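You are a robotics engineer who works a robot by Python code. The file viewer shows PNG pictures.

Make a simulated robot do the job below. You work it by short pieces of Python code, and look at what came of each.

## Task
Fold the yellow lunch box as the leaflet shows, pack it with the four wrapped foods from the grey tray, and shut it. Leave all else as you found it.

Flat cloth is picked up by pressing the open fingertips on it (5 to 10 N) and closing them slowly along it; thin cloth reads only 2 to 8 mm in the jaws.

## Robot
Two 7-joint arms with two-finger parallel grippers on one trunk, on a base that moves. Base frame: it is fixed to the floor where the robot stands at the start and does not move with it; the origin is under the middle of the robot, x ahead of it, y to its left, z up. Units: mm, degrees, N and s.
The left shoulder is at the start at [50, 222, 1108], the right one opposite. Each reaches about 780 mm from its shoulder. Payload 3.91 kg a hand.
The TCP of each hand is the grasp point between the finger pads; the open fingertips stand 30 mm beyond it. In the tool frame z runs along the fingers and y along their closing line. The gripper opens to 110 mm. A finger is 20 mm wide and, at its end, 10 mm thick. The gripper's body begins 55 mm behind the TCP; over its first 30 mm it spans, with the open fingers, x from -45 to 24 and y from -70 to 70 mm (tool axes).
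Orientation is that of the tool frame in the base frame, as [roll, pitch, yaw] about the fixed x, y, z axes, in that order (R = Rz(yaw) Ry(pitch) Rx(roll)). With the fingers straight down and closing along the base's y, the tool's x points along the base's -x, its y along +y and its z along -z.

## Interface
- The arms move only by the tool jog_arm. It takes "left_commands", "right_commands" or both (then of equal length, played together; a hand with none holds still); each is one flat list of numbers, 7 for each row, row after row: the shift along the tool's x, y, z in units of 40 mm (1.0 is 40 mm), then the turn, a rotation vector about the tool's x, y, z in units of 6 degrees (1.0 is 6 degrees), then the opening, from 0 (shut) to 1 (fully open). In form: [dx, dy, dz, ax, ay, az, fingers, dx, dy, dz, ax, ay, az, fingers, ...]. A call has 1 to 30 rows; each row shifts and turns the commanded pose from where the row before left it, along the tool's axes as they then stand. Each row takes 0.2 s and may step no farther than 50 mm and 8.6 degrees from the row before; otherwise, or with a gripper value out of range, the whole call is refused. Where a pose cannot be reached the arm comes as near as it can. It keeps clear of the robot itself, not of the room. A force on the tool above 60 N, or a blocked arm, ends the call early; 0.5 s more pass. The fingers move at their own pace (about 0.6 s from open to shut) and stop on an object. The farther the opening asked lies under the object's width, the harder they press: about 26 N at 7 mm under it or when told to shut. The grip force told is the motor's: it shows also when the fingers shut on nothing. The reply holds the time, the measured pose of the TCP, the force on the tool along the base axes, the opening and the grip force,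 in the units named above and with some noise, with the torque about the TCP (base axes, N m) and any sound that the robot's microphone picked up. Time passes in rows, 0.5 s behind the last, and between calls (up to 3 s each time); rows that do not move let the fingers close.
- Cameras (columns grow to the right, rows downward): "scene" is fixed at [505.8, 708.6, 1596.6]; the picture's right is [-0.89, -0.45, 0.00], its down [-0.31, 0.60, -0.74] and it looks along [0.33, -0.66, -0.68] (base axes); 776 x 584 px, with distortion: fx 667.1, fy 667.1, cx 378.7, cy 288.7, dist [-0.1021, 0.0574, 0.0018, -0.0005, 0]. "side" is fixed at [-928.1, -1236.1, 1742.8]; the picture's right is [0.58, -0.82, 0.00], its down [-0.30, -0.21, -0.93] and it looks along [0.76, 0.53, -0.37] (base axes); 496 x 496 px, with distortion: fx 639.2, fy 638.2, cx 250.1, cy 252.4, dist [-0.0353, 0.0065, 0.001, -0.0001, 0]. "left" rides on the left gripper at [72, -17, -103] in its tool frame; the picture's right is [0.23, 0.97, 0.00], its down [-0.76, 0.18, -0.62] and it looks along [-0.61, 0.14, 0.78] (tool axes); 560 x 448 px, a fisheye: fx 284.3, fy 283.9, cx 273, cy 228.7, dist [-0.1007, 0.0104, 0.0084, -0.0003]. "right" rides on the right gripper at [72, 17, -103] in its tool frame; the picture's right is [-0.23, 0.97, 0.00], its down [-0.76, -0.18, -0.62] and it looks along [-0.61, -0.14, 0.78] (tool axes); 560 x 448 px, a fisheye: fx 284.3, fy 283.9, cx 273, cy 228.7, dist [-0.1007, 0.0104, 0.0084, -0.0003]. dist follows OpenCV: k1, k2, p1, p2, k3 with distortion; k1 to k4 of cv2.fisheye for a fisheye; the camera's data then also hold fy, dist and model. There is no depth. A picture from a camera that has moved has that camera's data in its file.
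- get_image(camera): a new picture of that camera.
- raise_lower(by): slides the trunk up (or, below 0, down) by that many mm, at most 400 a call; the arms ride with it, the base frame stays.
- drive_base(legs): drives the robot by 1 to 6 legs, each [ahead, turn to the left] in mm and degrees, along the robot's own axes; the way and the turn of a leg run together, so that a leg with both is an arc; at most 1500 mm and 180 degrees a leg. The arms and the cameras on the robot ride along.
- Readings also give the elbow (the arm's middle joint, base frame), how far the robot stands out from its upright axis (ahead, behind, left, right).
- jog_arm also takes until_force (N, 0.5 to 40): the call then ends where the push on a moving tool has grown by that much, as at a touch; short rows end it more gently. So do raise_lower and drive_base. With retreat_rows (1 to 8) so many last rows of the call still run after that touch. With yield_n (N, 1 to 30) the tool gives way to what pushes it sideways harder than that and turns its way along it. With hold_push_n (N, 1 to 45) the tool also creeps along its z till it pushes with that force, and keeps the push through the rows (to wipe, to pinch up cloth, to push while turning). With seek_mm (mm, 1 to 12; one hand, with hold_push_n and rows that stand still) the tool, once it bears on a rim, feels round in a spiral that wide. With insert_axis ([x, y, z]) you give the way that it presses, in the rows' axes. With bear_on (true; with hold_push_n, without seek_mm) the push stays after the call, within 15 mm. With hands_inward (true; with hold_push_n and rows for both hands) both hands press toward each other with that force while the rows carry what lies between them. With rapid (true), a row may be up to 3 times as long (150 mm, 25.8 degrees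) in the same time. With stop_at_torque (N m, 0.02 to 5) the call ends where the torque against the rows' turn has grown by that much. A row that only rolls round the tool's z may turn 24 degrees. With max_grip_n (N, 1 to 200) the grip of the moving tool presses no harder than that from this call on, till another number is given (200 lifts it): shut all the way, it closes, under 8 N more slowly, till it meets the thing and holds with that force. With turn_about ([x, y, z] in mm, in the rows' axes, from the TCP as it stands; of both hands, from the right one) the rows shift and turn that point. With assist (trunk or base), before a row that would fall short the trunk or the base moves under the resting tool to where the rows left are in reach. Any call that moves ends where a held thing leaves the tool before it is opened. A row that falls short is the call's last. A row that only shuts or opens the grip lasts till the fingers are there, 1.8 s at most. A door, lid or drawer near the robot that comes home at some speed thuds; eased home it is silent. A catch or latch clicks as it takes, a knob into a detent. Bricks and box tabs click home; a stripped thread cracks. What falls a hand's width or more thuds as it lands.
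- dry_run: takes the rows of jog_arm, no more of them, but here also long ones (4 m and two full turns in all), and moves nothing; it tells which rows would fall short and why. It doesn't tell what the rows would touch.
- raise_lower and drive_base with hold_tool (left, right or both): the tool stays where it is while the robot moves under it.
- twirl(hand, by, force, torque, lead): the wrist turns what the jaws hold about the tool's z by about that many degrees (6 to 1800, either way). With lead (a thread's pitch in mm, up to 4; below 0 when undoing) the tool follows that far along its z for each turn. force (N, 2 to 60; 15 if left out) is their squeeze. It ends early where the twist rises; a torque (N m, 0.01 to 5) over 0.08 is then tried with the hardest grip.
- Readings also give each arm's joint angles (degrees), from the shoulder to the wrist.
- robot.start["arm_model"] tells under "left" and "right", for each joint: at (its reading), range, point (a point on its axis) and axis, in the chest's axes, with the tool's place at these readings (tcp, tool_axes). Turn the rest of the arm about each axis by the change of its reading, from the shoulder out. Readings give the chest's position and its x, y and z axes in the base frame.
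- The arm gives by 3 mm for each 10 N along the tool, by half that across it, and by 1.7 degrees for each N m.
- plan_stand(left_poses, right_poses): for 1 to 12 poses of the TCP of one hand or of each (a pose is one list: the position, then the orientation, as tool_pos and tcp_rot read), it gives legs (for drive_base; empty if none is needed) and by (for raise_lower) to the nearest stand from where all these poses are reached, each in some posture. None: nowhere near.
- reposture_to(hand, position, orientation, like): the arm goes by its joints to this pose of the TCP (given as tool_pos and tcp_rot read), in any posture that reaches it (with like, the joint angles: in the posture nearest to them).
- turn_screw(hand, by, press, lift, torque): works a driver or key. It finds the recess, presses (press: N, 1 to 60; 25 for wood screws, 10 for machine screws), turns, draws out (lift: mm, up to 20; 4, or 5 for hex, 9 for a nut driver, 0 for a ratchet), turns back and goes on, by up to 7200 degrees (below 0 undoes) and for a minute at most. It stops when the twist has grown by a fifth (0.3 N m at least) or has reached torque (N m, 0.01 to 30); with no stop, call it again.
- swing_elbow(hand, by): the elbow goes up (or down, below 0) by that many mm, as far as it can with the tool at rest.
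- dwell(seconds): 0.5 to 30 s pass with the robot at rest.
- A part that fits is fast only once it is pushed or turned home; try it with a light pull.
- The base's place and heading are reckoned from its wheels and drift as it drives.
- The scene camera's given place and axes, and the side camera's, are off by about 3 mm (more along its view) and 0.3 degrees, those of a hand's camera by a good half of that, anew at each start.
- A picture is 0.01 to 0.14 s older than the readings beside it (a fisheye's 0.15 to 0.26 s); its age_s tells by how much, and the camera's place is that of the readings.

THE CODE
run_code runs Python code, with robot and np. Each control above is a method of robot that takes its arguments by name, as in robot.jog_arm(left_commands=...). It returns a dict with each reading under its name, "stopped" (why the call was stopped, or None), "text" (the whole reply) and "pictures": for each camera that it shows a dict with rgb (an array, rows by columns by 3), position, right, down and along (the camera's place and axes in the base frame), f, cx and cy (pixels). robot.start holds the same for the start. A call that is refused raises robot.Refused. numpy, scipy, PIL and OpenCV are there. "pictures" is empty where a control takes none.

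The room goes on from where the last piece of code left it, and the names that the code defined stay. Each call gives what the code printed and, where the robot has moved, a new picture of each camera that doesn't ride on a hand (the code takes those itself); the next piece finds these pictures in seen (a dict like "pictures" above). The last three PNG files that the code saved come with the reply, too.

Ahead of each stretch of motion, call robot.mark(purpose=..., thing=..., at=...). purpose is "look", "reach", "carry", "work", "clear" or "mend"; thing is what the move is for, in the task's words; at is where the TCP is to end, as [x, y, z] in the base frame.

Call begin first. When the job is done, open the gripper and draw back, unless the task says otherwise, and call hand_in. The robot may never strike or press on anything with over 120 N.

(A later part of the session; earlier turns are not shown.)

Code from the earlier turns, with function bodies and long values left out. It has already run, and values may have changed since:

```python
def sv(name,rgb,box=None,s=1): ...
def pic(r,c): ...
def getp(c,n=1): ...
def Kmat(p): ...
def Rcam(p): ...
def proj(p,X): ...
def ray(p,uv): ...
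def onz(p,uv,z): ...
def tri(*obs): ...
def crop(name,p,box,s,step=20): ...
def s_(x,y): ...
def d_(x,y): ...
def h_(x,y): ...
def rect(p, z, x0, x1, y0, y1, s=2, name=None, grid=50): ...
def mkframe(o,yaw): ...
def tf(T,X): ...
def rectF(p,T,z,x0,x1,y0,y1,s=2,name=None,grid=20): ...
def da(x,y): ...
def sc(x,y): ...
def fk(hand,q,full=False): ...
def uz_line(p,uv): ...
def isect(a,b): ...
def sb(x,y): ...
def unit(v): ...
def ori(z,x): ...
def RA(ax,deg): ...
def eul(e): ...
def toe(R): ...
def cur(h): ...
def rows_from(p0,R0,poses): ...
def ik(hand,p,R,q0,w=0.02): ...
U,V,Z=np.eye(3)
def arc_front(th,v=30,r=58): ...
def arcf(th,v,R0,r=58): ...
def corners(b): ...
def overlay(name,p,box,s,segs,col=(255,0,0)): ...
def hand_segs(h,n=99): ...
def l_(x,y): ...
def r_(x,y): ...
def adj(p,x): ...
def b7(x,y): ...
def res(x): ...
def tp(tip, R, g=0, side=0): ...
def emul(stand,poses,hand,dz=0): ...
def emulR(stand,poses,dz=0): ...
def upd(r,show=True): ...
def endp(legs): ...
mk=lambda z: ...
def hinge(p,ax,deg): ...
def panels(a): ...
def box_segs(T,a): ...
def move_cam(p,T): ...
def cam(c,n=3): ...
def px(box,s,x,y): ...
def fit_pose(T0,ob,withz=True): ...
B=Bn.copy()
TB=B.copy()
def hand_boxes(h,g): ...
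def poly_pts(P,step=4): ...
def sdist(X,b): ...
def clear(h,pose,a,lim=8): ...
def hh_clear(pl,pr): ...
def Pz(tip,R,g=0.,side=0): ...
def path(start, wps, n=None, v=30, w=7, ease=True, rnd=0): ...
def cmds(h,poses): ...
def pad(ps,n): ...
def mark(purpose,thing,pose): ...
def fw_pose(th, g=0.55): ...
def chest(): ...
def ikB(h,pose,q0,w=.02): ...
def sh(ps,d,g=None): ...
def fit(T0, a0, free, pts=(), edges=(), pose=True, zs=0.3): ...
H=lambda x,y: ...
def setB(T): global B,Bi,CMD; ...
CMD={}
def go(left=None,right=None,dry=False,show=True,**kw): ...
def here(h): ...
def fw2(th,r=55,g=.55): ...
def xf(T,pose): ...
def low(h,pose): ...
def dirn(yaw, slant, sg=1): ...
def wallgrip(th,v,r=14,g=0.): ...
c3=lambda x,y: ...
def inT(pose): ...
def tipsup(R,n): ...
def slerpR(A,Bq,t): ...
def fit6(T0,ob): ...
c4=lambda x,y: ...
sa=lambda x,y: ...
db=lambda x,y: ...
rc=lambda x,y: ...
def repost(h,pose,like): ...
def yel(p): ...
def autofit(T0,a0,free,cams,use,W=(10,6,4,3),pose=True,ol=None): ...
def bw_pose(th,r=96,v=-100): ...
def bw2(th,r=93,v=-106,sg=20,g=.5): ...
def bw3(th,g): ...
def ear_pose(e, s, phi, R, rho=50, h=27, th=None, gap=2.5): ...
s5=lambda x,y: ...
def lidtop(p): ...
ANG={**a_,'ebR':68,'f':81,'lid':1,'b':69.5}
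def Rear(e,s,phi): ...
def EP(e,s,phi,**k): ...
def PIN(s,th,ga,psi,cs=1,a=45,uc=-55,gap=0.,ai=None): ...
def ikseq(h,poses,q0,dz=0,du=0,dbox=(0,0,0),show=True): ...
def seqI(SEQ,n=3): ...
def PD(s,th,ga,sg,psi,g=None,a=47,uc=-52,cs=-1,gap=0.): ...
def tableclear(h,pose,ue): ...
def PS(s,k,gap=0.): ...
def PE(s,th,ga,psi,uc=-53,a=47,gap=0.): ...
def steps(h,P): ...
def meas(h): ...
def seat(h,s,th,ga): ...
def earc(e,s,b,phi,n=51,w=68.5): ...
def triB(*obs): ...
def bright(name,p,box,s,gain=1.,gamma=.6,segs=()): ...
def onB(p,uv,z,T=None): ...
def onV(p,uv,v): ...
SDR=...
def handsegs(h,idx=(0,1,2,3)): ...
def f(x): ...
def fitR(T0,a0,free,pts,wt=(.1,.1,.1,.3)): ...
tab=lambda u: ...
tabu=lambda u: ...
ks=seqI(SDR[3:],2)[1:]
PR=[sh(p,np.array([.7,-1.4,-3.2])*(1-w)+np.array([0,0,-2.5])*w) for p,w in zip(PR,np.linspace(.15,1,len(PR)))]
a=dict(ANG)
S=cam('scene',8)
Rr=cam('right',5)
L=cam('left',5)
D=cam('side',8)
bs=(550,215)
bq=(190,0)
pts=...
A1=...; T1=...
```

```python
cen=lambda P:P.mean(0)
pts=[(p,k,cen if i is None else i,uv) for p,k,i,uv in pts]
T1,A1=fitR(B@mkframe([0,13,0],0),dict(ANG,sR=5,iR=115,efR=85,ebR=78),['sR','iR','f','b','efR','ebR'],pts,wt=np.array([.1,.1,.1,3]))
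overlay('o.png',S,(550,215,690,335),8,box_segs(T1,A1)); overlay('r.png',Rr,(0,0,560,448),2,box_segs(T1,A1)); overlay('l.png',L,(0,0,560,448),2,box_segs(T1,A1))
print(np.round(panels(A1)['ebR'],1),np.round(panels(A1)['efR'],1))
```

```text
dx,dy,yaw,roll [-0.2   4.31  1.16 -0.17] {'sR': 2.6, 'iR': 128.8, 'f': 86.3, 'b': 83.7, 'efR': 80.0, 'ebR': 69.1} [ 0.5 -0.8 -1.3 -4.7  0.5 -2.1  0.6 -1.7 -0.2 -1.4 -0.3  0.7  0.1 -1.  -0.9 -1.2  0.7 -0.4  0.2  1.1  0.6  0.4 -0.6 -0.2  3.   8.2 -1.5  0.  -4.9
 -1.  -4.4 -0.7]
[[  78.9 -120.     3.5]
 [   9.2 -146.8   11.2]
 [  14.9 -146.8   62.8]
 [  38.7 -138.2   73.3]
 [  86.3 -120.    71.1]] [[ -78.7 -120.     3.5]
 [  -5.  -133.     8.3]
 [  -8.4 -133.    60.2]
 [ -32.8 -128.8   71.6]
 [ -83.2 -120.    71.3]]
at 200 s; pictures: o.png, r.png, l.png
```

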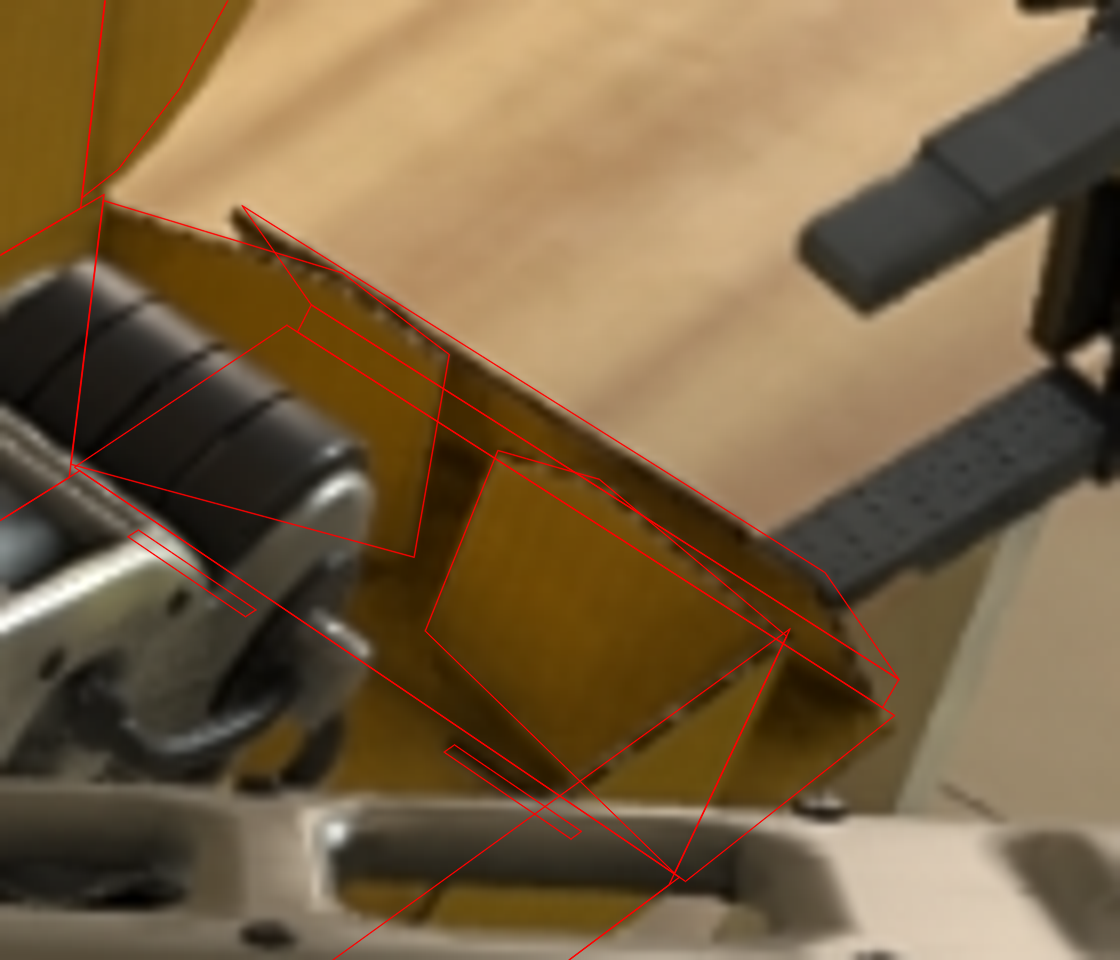

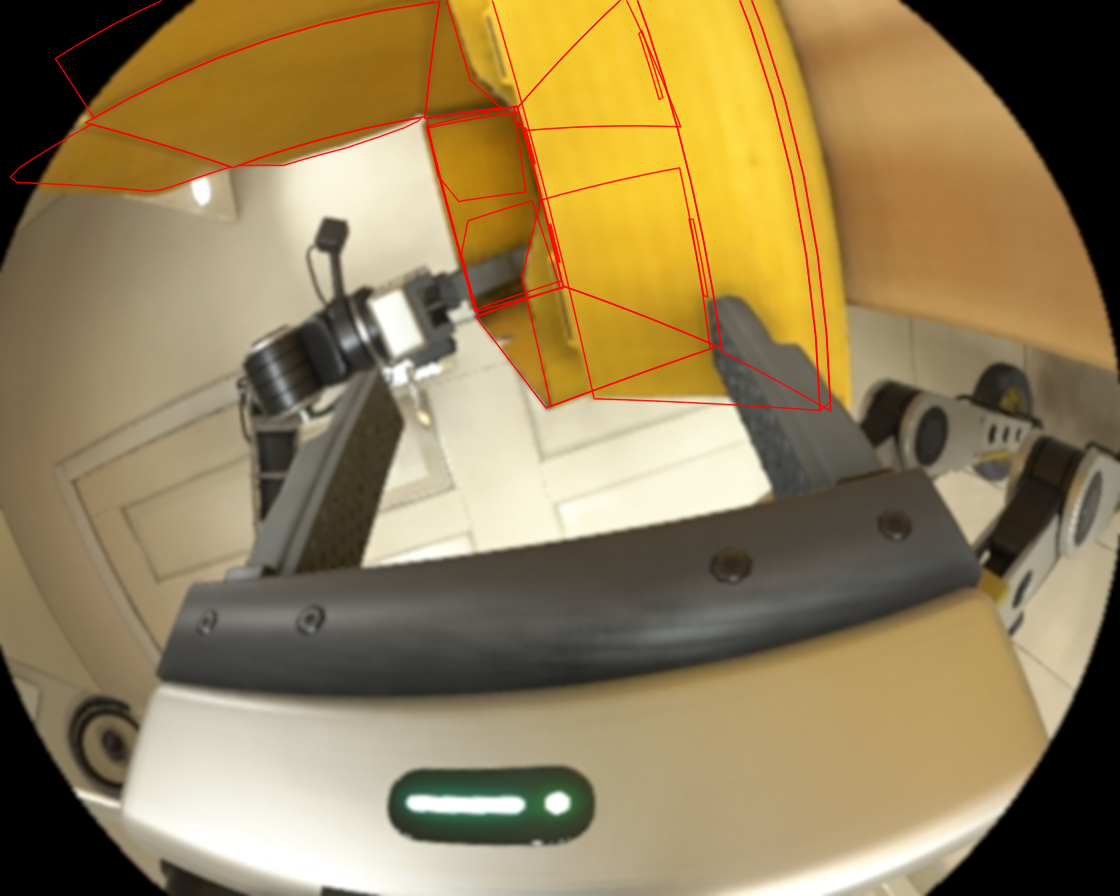

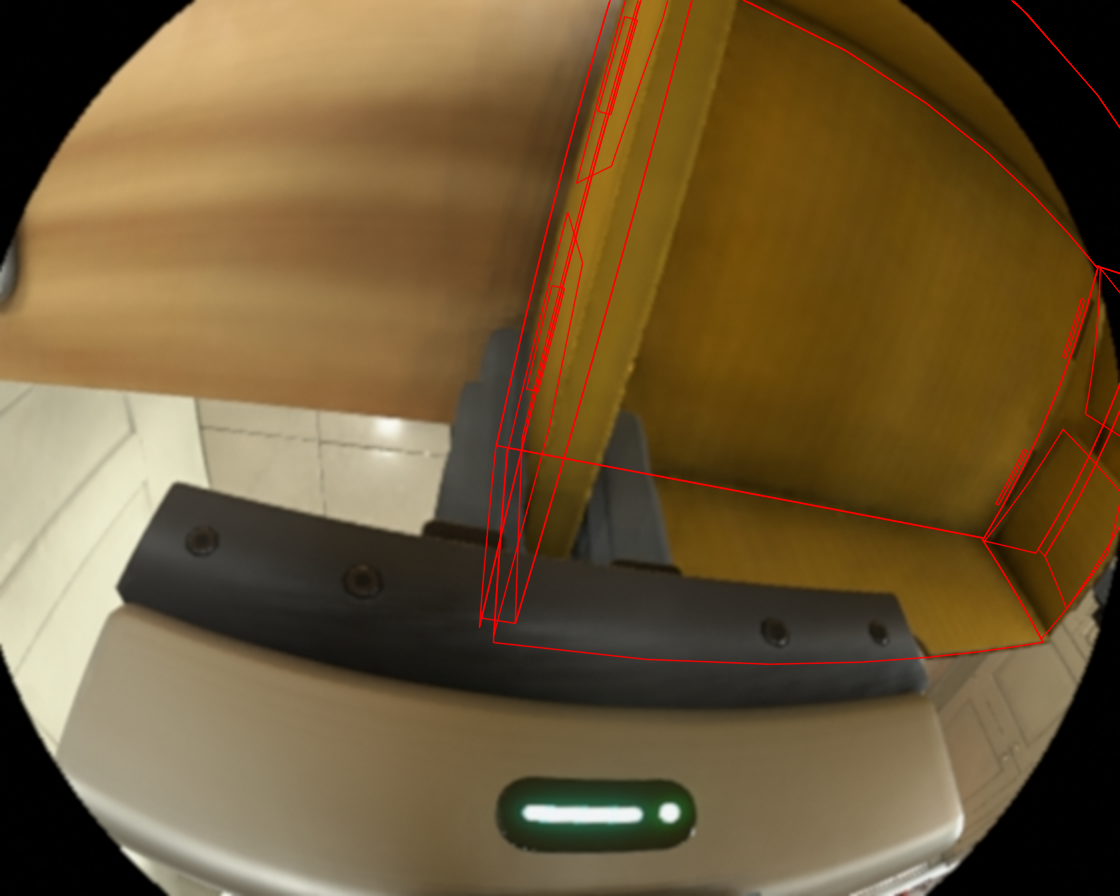

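```python
setB(B@mkframe([0,15,0],.6)); ANG.update(b=84,f=86,efR=80,ebR=69,sR=3,iR=125)
RX=ori(dirn(0,80,1),V)
h0=here('right'); t0=h0[0]+30*h0[1][:,2]; print(t0)
hov=Pz([0,-163,100],RX,34/110)
wr=[Pz(t0+[0,-42,28],slerpR(h0[1],RX,.08),.62),Pz([-38,-218,128],slerpR(h0[1],RX,.35),.42),Pz([-10,-180,122],slerpR(h0[1],RX,.8),34/110),hov]
PR=path(h0,wr,v=30,w=8,rnd=.5)
for i,p in enumerate(PR):
    a=dict(ANG,iR=max(80,125-14*(i+1)),sR=5); print(np.round(p[0]+30*p[1][:,2]),round(p[2]*110),clear('right',p,a,12))
go(None,PR,dry=True); print(steps('right',PR))
```

```text
box in table frame [-44.53 114.06   0.  ] yaw -5.3
[ -49.14 -167.57   76.39]
[ -49. -180.   85.] 77 ['tip+/iR 6']
[ -49. -202.  100.] 70 []
[ -47. -211.  109.] 64 []
[ -45. -213.  114.] 59 []
[ -42. -215.  120.] 53 []
[ -39. -217.  126.] 48 []
[ -36. -214.  127.] 45 []
[ -32. -208.  126.] 43 []
[ -28. -202.  125.] 41 []
[ -24. -197.  124.] 40 []
[ -20. -191.  123.] 38 []
[ -15. -186.  123.] 36 []
[ -11. -180.  121.] 34 []
[  -7. -175.  115.] 34 []
[  -4. -169.  108.] 34 []
[  -1. -165.  102.] 34 []
[  -0. -163.  100.] 34 []
17 rows: every row is in reach
[(15, np.float64(2.7)), (27, np.float64(4.9)), (14, np.float64(6.7)), (9, np.float64(7.4)), (9, np.float64(7.4)), (9, np.float64(7.4)), (7, np.float64(7.4)), (9, np.float64(7.4)), (9, np.float64(7.4)), (9, np.float64(7.4)), (9, np.float64(7.4)), (9, np.float64(7.4)), (9, np.float64(7.4)), (10, np.float64(7.4)), (10, np.float64(7.4)), (8, np.float64(5.6)), (4, np.float64(2.6))]
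at 200 s; pictures: scene, side
```

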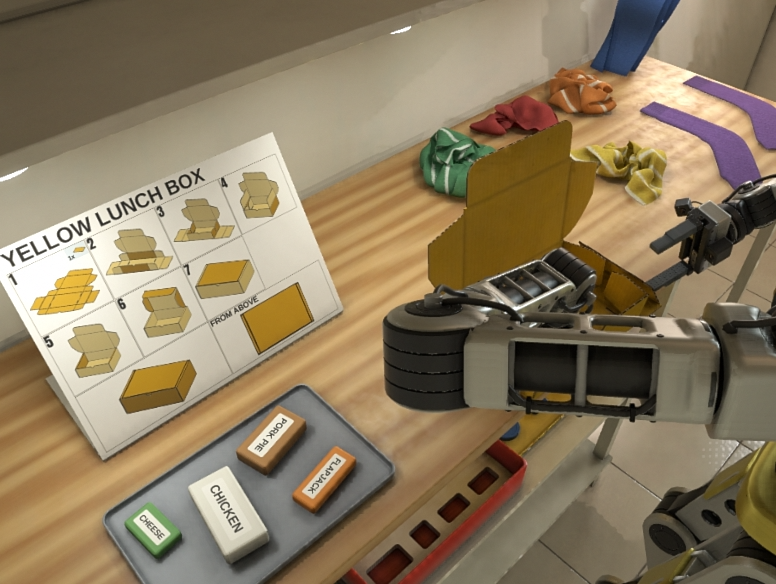

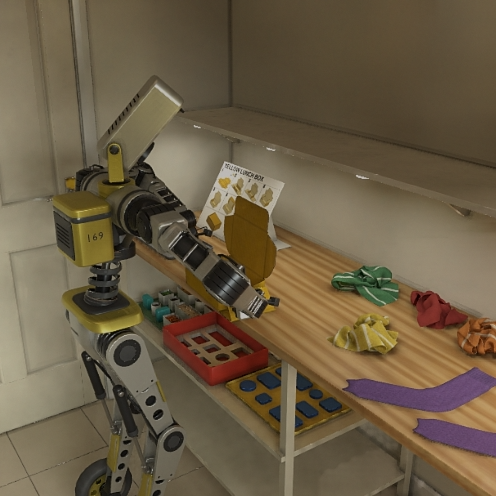

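```python
hov=Pz([0,-163,108],RX,34/110)
wr=[Pz(t0+[0,-44,28],slerpR(h0[1],RX,.08),.62),Pz([-38,-220,136],slerpR(h0[1],RX,.35),.42),Pz([-10,-180,128],slerpR(h0[1],RX,.8),34/110),hov]
PR=path(h0,wr,v=30,w=8,rnd=.5)
hl=here('left'); PL=path(hl,[sh(hl,[0,0,-3])],n=3)
mark('mend','yellow lunch box (right ears)',hov)
r=go(PL,PR,until_force=None) if False else go(PL,PR)
S=cam('scene',5); Rr=cam('right',3); D=cam('side',5)
a=dict(ANG,sR=12,iR=78)
overlay('o.png',S,(550,200,700,335),7,box_segs(B,a)); overlay('r.png',Rr,(0,0,560,448),2,box_segs(B,a)); overlay('d.png',D,(175,240,305,340),8,box_segs(B,a))
```

```text
t=203.7 stop=None
 l tip(B)=[-49.  118.7   8.8] F(B)=[-0.2  2.7  8.1] T=[-0.06  0.18 -0.04] open=9.2 gf=19.7 q=[  82   38 -112  121 -118   71   85]
 r tip(B)=[   0.2 -160.7  107. ] F(B)=[-0.4 -0.5  0.6] T=[0.   0.01 0.03] open=34.5 gf=0.1 q=[  50   50  -53  122 -104   97  -22]
  > left joints allow a turn about the tool's z of: [270.0, -130.0]
  > right joints allow a turn about the tool's z of: [200.0, -150.0]
  > stops so far: 1, the hardest at 63 N
   left meas-cmd [ 0.  -0.1  3. ] [-0.   0.1  0.1]
   right meas-cmd [ 0.3  2.  -1.1] [0.6 0.1 0.4]
at 204 s; pictures: scene, side, o.png, r.png, d.png
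```

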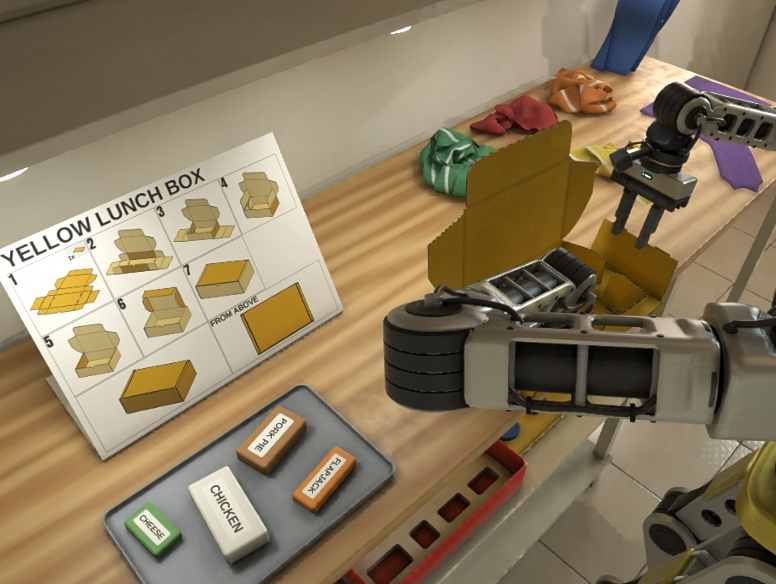

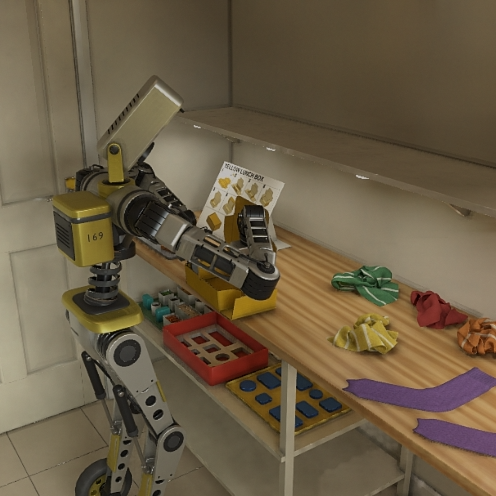

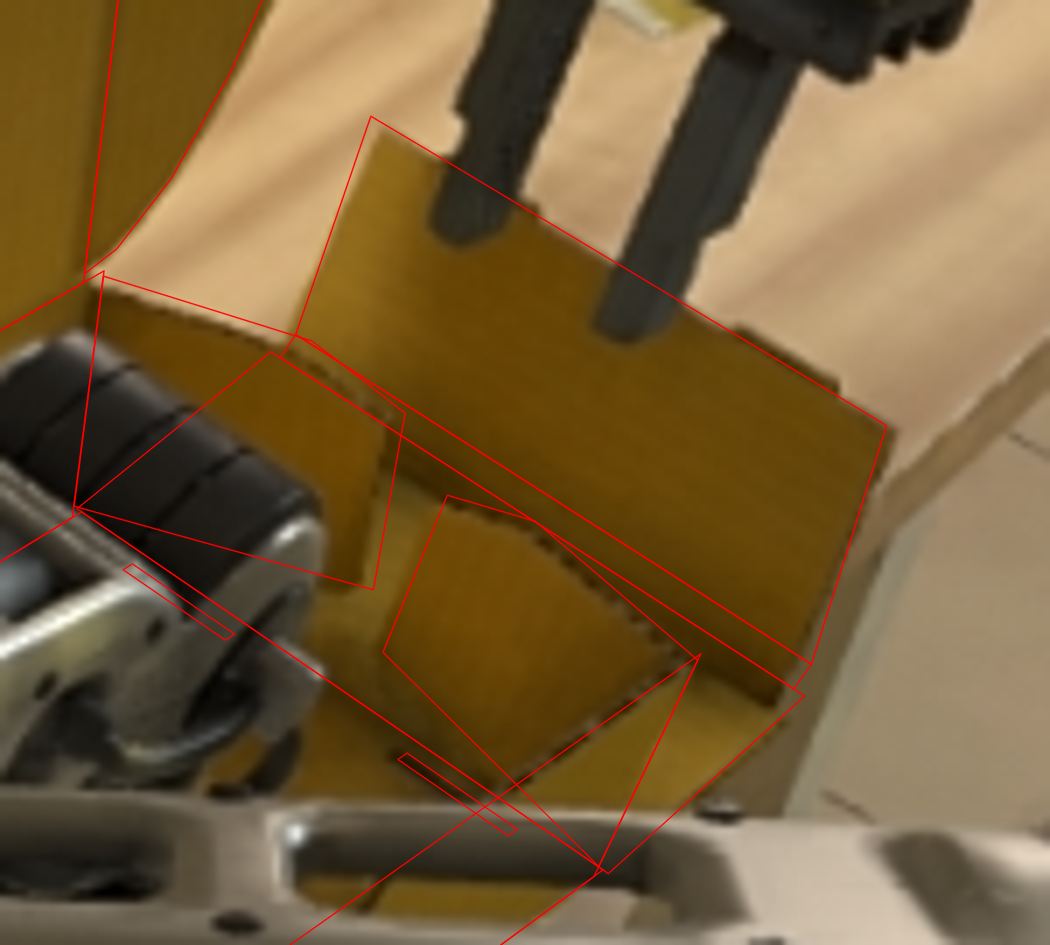

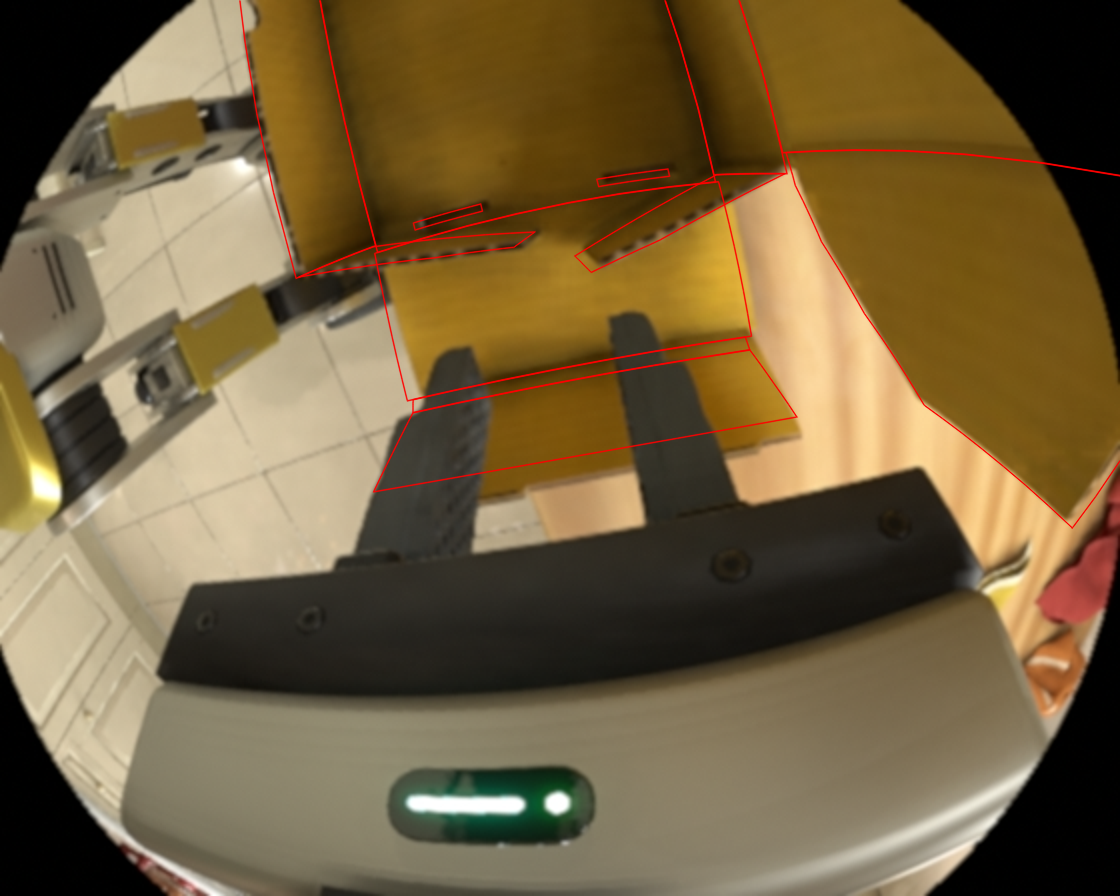

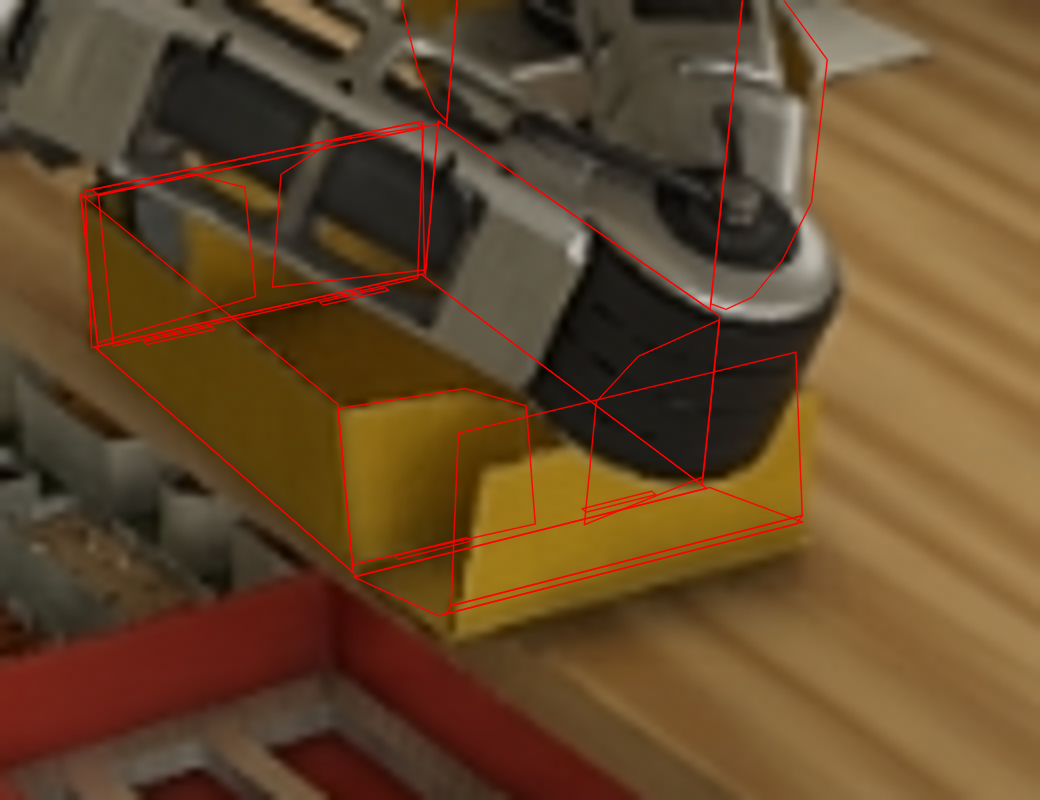

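```python
ANG.update(sR=6.5,iR=72,ebR=72)
K=[(-163,85,30),(-163,58,30),(-161,38,30),(-148,32,30),(-128,32,30),(-108,32,30),(-91,32,34),(-80,32,48),(-74,32,68),(-71,32,88),(-70,32,104),(-70,32,110),(-70,32,110)]
Kb=[(-70,32,96),(-73,32,76),(-80,32,54),(-92,32,36),(-108,33,28),(-126,36,28),(-143,48,28),(-150,72,28),(-154,96,28)]
PR=[Pz([1.5,v,z],RX,g/110) for v,z,g in K]; PB=[Pz([1.5,v,z],RX,g/110) for v,z,g in Kb]
print(clear('right',PR[-1],dict(ANG,efR=168,ebR=168),10),hh_clear(meas('left'),PR[-1]),clear('right',PR[2],ANG,10)); go(None,PR+PB,dry=True)
mark('mend','yellow lunch box (right ears)',PR[-1])
r=go(None,PR)
Rr=cam('right'); overlay('r0.png',Rr,(0,0,560,448),2,box_segs(B,dict(ANG,efR=168,ebR=168)))
```

```text
['tip-/efR 5', 'fin-/efR 3', 'tip+/ebR 3', 'fin+/ebR 2'] (70, 'body', 'cam') ['tip+/ebR 9']
22 rows: every row is in reach
t=207.0 stop=None
 l tip(B)=[-48.9 118.7   8.8] F(B)=[0.1 2.1 7.9] T=[-0.17  0.28 -0.08] open=9.2 gf=19.1 q=[  82   38 -112  121 -118   71   85]
 r tip(B)=[ -0.4 -68.3  31.7] F(B)=[0.8 0.8 1.4] T=[ 0.02  0.02 -0.08] open=109.4 gf=0.0 q=[  47   32  -63  112 -120   92  -16]
  > right joints allow a turn about the tool's z of: [210.0, -160.0]
  > stops so far: 1, the hardest at 63 N
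   left meanF [-0.47  1.68  7.73]
   right meas-cmd [-2.   1.4 -0.3] [ 0.5 -0.2  0. ]
   right meanF [ 0.41 -0.12  0.29]
at 207 s; pictures: scene, side, r0.png
```

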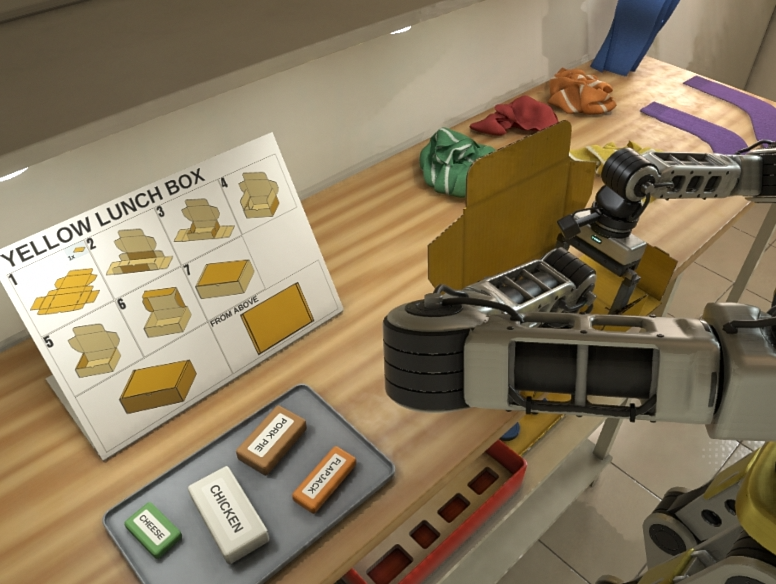

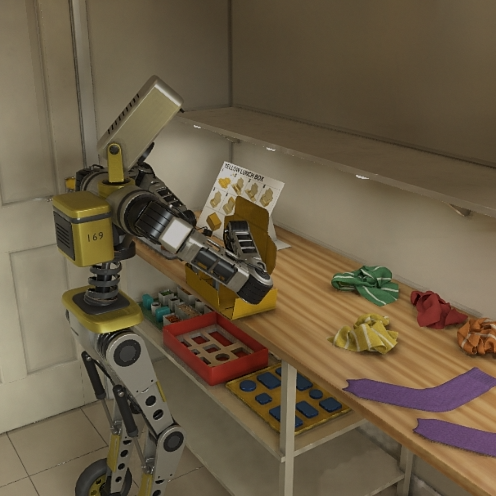

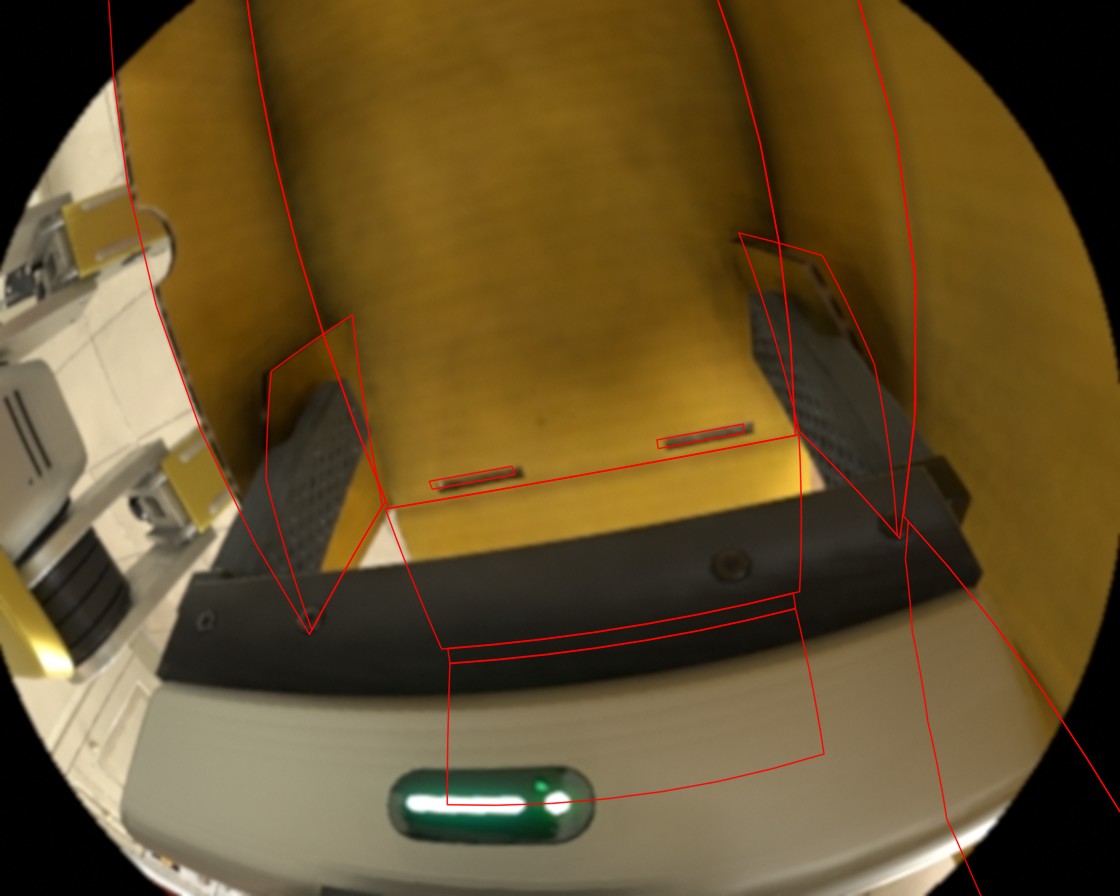

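```python
setB(B@mkframe([2,0,0],0))
PB=[Pz([5,-70,32],RX,1.),Pz([5,-70,32],RX,1.)]+[Pz([u,v,z],RX,g/110) for (v,z,g),u in zip(Kb,[3,2,1,0,0,0,0,0,0])]
mark('mend','yellow lunch box (right ears)',PB[-1])
r=go(None,PB)
S=cam('scene',5); Rr=cam('right',3)
a=dict(ANG,efR=88,ebR=84)
overlay('o.png',S,(550,200,700,335),7,box_segs(B,a)); overlay('r.png',Rr,(100,40,440,280),4,box_segs(B,a))
```

```text
box in table frame [-42.53 113.88   0.  ] yaw -5.3
t=209.7 stop=None
 l tip(B)=[-50.9 118.7   8.7] F(B)=[-0.2  0.6  7.7] T=[-0.    0.19  0.06] open=9.2 gf=19.5 q=[  82   38 -112  121 -118   71   85]
 r tip(B)=[  -3.  -154.5   94.6] F(B)=[ 0.9 -0.7  0.3] T=[0.01 0.   0.01] open=28.3 gf=0.2 q=[  50   49  -54  122 -107   96  -21]
  > right joints allow a turn about the tool's z of: [200.0, -150.0]
  > stops so far: 1, the hardest at 63 N
   right meas-cmd [-3.1 -0.7 -1.4] [ 0.5 -0.2  0.1]
at 210 s; pictures: scene, side, o.png, r.png
```

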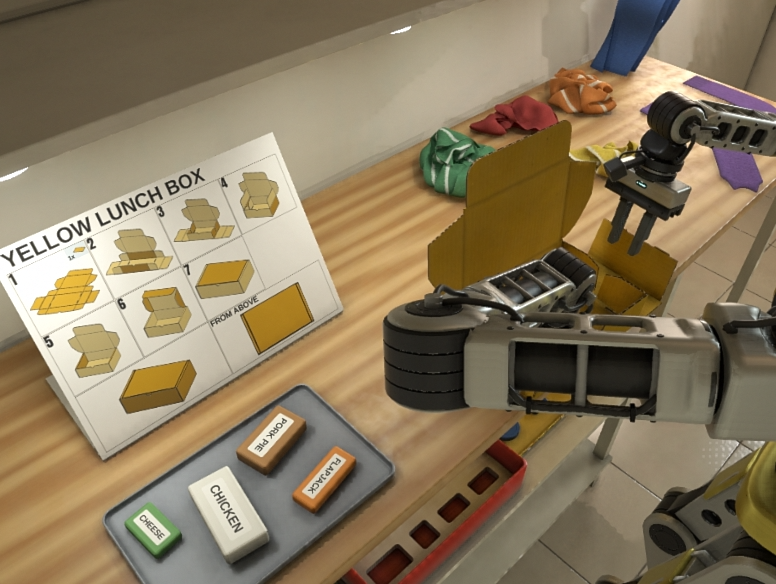

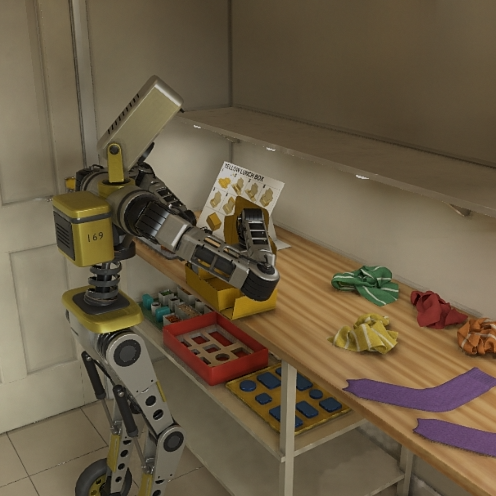

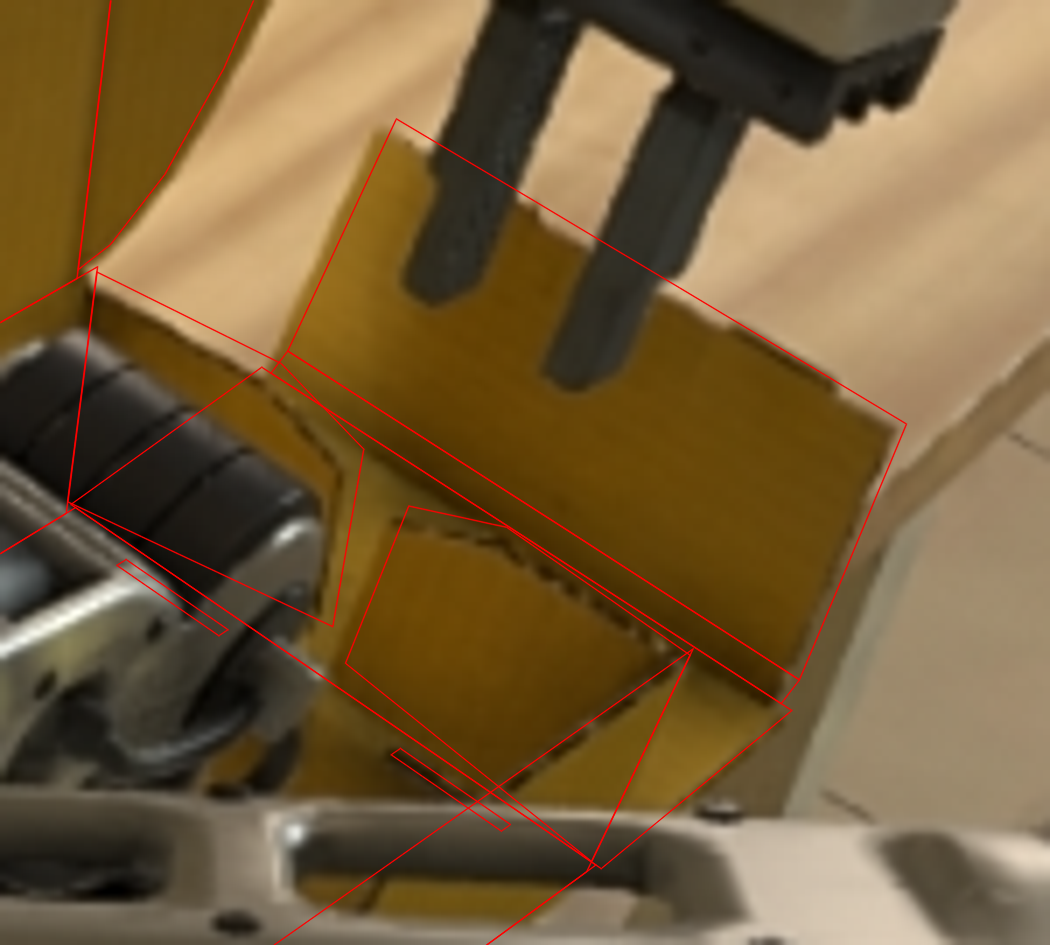

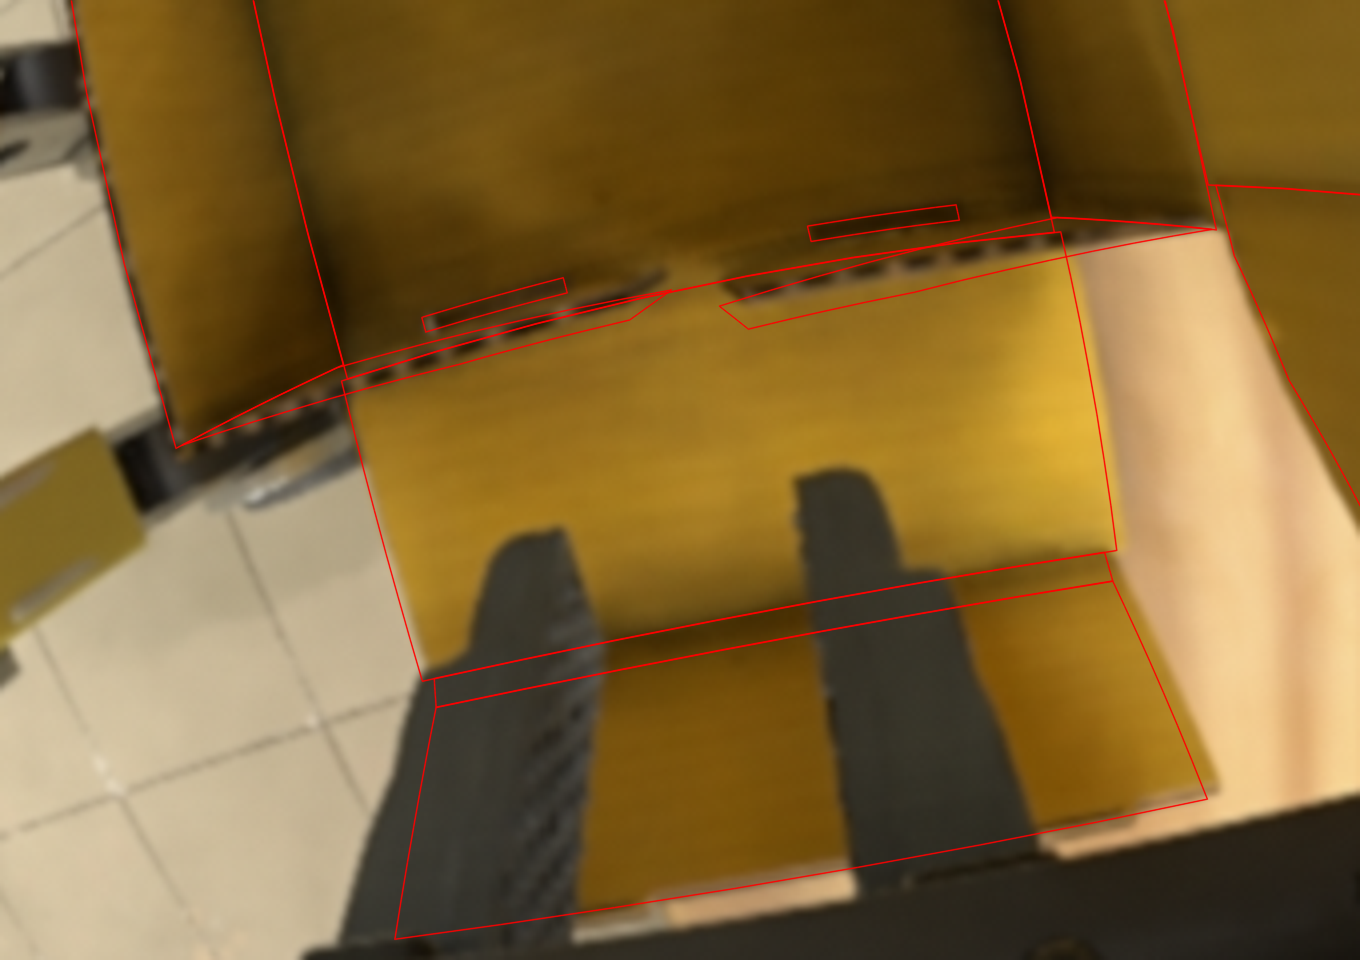

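```python
ANG.update(efR=90,ebR=88,sR=6,iR=74)
def PG(s,th,ga,aw,ai,psi,uc,sg=None,g=None,gap=0.):
    w=lambda t:np.cos(np.radians(t))*s*V+np.sin(np.radians(t))*Z
    o=lambda t:np.sin(np.radians(t))*s*V-np.cos(np.radians(t))*Z
    S1=np.array([uc,s*123.5,-1.5])+72.5*w(th); S2=S1+7*w(th+ga/2)
    Pw=S1-aw*w(th)+(1.5+gap)*o(th); Pi=S2+ai*w(th+ga)+(1.5+gap)*o(th+ga)
    if sg is None: d=Pi-Pw; sg=np.degrees(np.arctan2(d[2],s*d[1]))%360-90; g=g or np.linalg.norm(d)
    n=-w(sg); c=w(sg+90); p=np.radians(psi)
    if th<sg: Pw=Pw-c*(aw+5)*np.sin(np.radians(sg-th))
    z=np.cos(p)*n+np.sin(p)*U; e=np.cos(p)*U-np.sin(p)*n
    return Pz(Pw+c*g/2-n*10*abs(np.sin(p)),ori(z,e),g/110)
LK=[(6,14,110,14,-66),(16,14,110,14,-65),(28,15,110,13,-63),(41,18,110,12,-60),(54,22,108,11,-57),(66,27,100,10,-55),(77,33,88,9,-54),(86,39,74,8,-53)]
LP=[PG(-1,th,74,25,43,ps,uc,sg,g) for th,sg,g,ps,uc in LK]
st=PG(-1,6,74,25,43,14,-66,14,110,gap=4); pre=sh(st,[-8,-62,6])
for p,k in zip(LP,LK): print(k[0],np.round(p[0]+30*p[1][:,2]),tableclear('right',p,-52),clear('right',p,dict(ANG,sR=k[0]),12))
e=PG(-1,89,76,27,43,8,-53); print(np.round(e[0]+30*e[1][:,2]),e[2]*110,np.degrees(np.arcsin(-e[1][2,2])))
h0=here('right')
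wr=[Pz([-12,-185,122],slerpR(h0[1],pre[1],.25),.3),Pz([-52,-250,112],slerpR(h0[1],pre[1],.7),.5),pre]
PR=path(h0,wr,v=30,w=8,rnd=.5)
for p in PR: print(np.round(p[0]+30*p[1][:,2]),round(p[2]*110),tableclear('right',p,-46),clear('right',p,ANG,14))
go(None,PR+path(pre,[st])+LP[1:],dry=True)
```

```text
6 [ -66. -161.   52.] (4, 'tip+') ['tip+/sR 4', 'fin+/sR 4', 'tip+/spR 4', 'fin+/spR 4', 'tip+/iR 7', 'fin+/iR 7']
16 [ -65. -159.   64.] (6, 'tip+') ['tip+/sR 3', 'fin+/sR 4', 'tip+/spR 4', 'fin+/spR 4', 'tip+/iR 8', 'fin+/iR 8']
28 [ -63. -154.   73.] (14, 'tip+') ['tip+/sR 3', 'fin+/sR 8', 'tip+/spR 9', 'fin+/spR 9']
41 [ -60. -145.   81.] (23, 'tip+') ['tip+/sR 3']
54 [ -57. -134.   87.] (31, 'tip+') ['tip+/sR 3']
66 [ -55. -123.   87.] (36, 'tip+') ['tip+/sR 3']
77 [ -54. -113.   82.] (40, 'tip+') ['tip+/sR 3']
86 [ -53. -106.   75.] (42, 'tip+') ['tip+/efR 8', 'tip+/sR 3', 'tip-/iR 9']
[ -53. -104.   68.] 64.76128794324934 45.179519699863825
[  -2. -159.  100.] 29 (100, 'tip+') []
[  -6. -167.  107.] 30 (104, 'tip+') []
[  -9. -176.  114.] 31 (109, 'tip+') []
[ -12. -184.  120.] 33 (112, 'tip+') []
[ -18. -193.  120.] 36 (109, 'tip+') []
[ -25. -203.  119.] 39 (104, 'tip+') []
[ -31. -213.  117.] 43 (99, 'tip+') []
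[ -37. -222.  116.] 46 (94, 'tip+') []
[ -43. -232.  114.] 49 (90, 'tip+') []
[ -48. -243.  113.] 53 (85, 'tip+') []
[ -54. -247.  108.] 59 (76, 'tip+') []
[ -59. -242.   95.] 71 (57, 'tip+') []
[ -64. -235.   82.] 84 (39, 'tip+') []
[ -69. -229.   69.] 96 (20, 'tip+') []
[ -72. -225.   59.] 106 (15, 'tip+') []
[ -74. -223.   54.] 110 (18, 'tip+') []
27 rows: every row is in reach
at 210 s; pictures: scene, side
```

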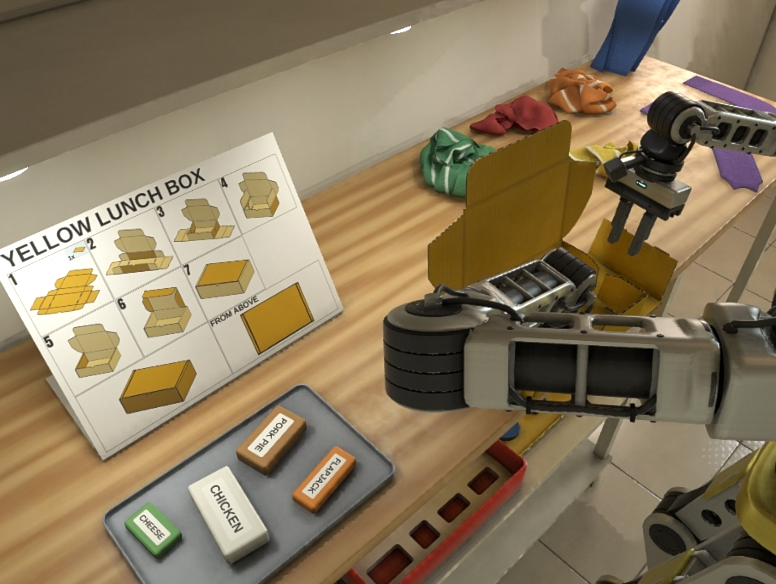

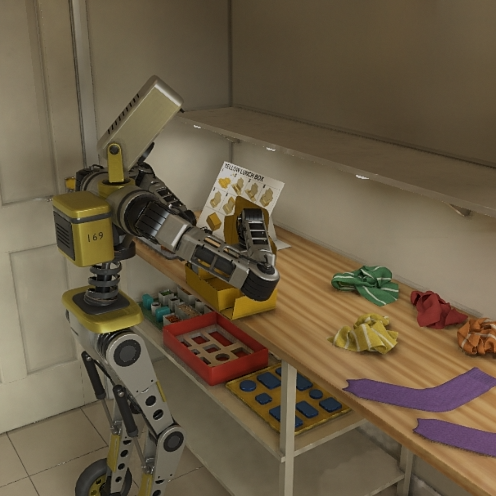

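```python
mark('mend','yellow lunch box (right side wall)',pre)
r=go(None,PR)
S=cam('scene',5); Rr=cam('right',3); D=cam('side',5)
edge=[(tf(TB,[-111,v0,-3]),tf(TB,[-111,v0+100,-3])) for v0 in range(-400,700,100)]
overlay('o.png',S,(570,190,776,350),5,box_segs(B,ANG)+handsegs('right')+edge); overlay('r.png',Rr,(0,0,560,448),2,box_segs(B,ANG)+edge)
```

```text
t=213.4 stop=None
 l tip(B)=[-50.9 118.6   8.7] F(B)=[-0.8  1.6  6.5] T=[-0.19  0.23 -0.06] open=9.2 gf=19.6 q=[  82   38 -112  121 -118   71   85]
 r tip(B)=[ -75.8 -224.5   51. ] F(B)=[ 0.3  0.4 -0.3] T=[ 0.01 -0.    0.02] open=109.8 gf=0.1 q=[ -4  85 -52 110   9  44 -64]
  > right joints allow a turn about the tool's z of: [240.0, -110.0]
  > stops so far: 1, the hardest at 63 N
   right meas-cmd [-1.8 -1.2 -3.1] [ 0.3 -0.1  0.1]
at 213 s; pictures: scene, side, o.png, r.png
```

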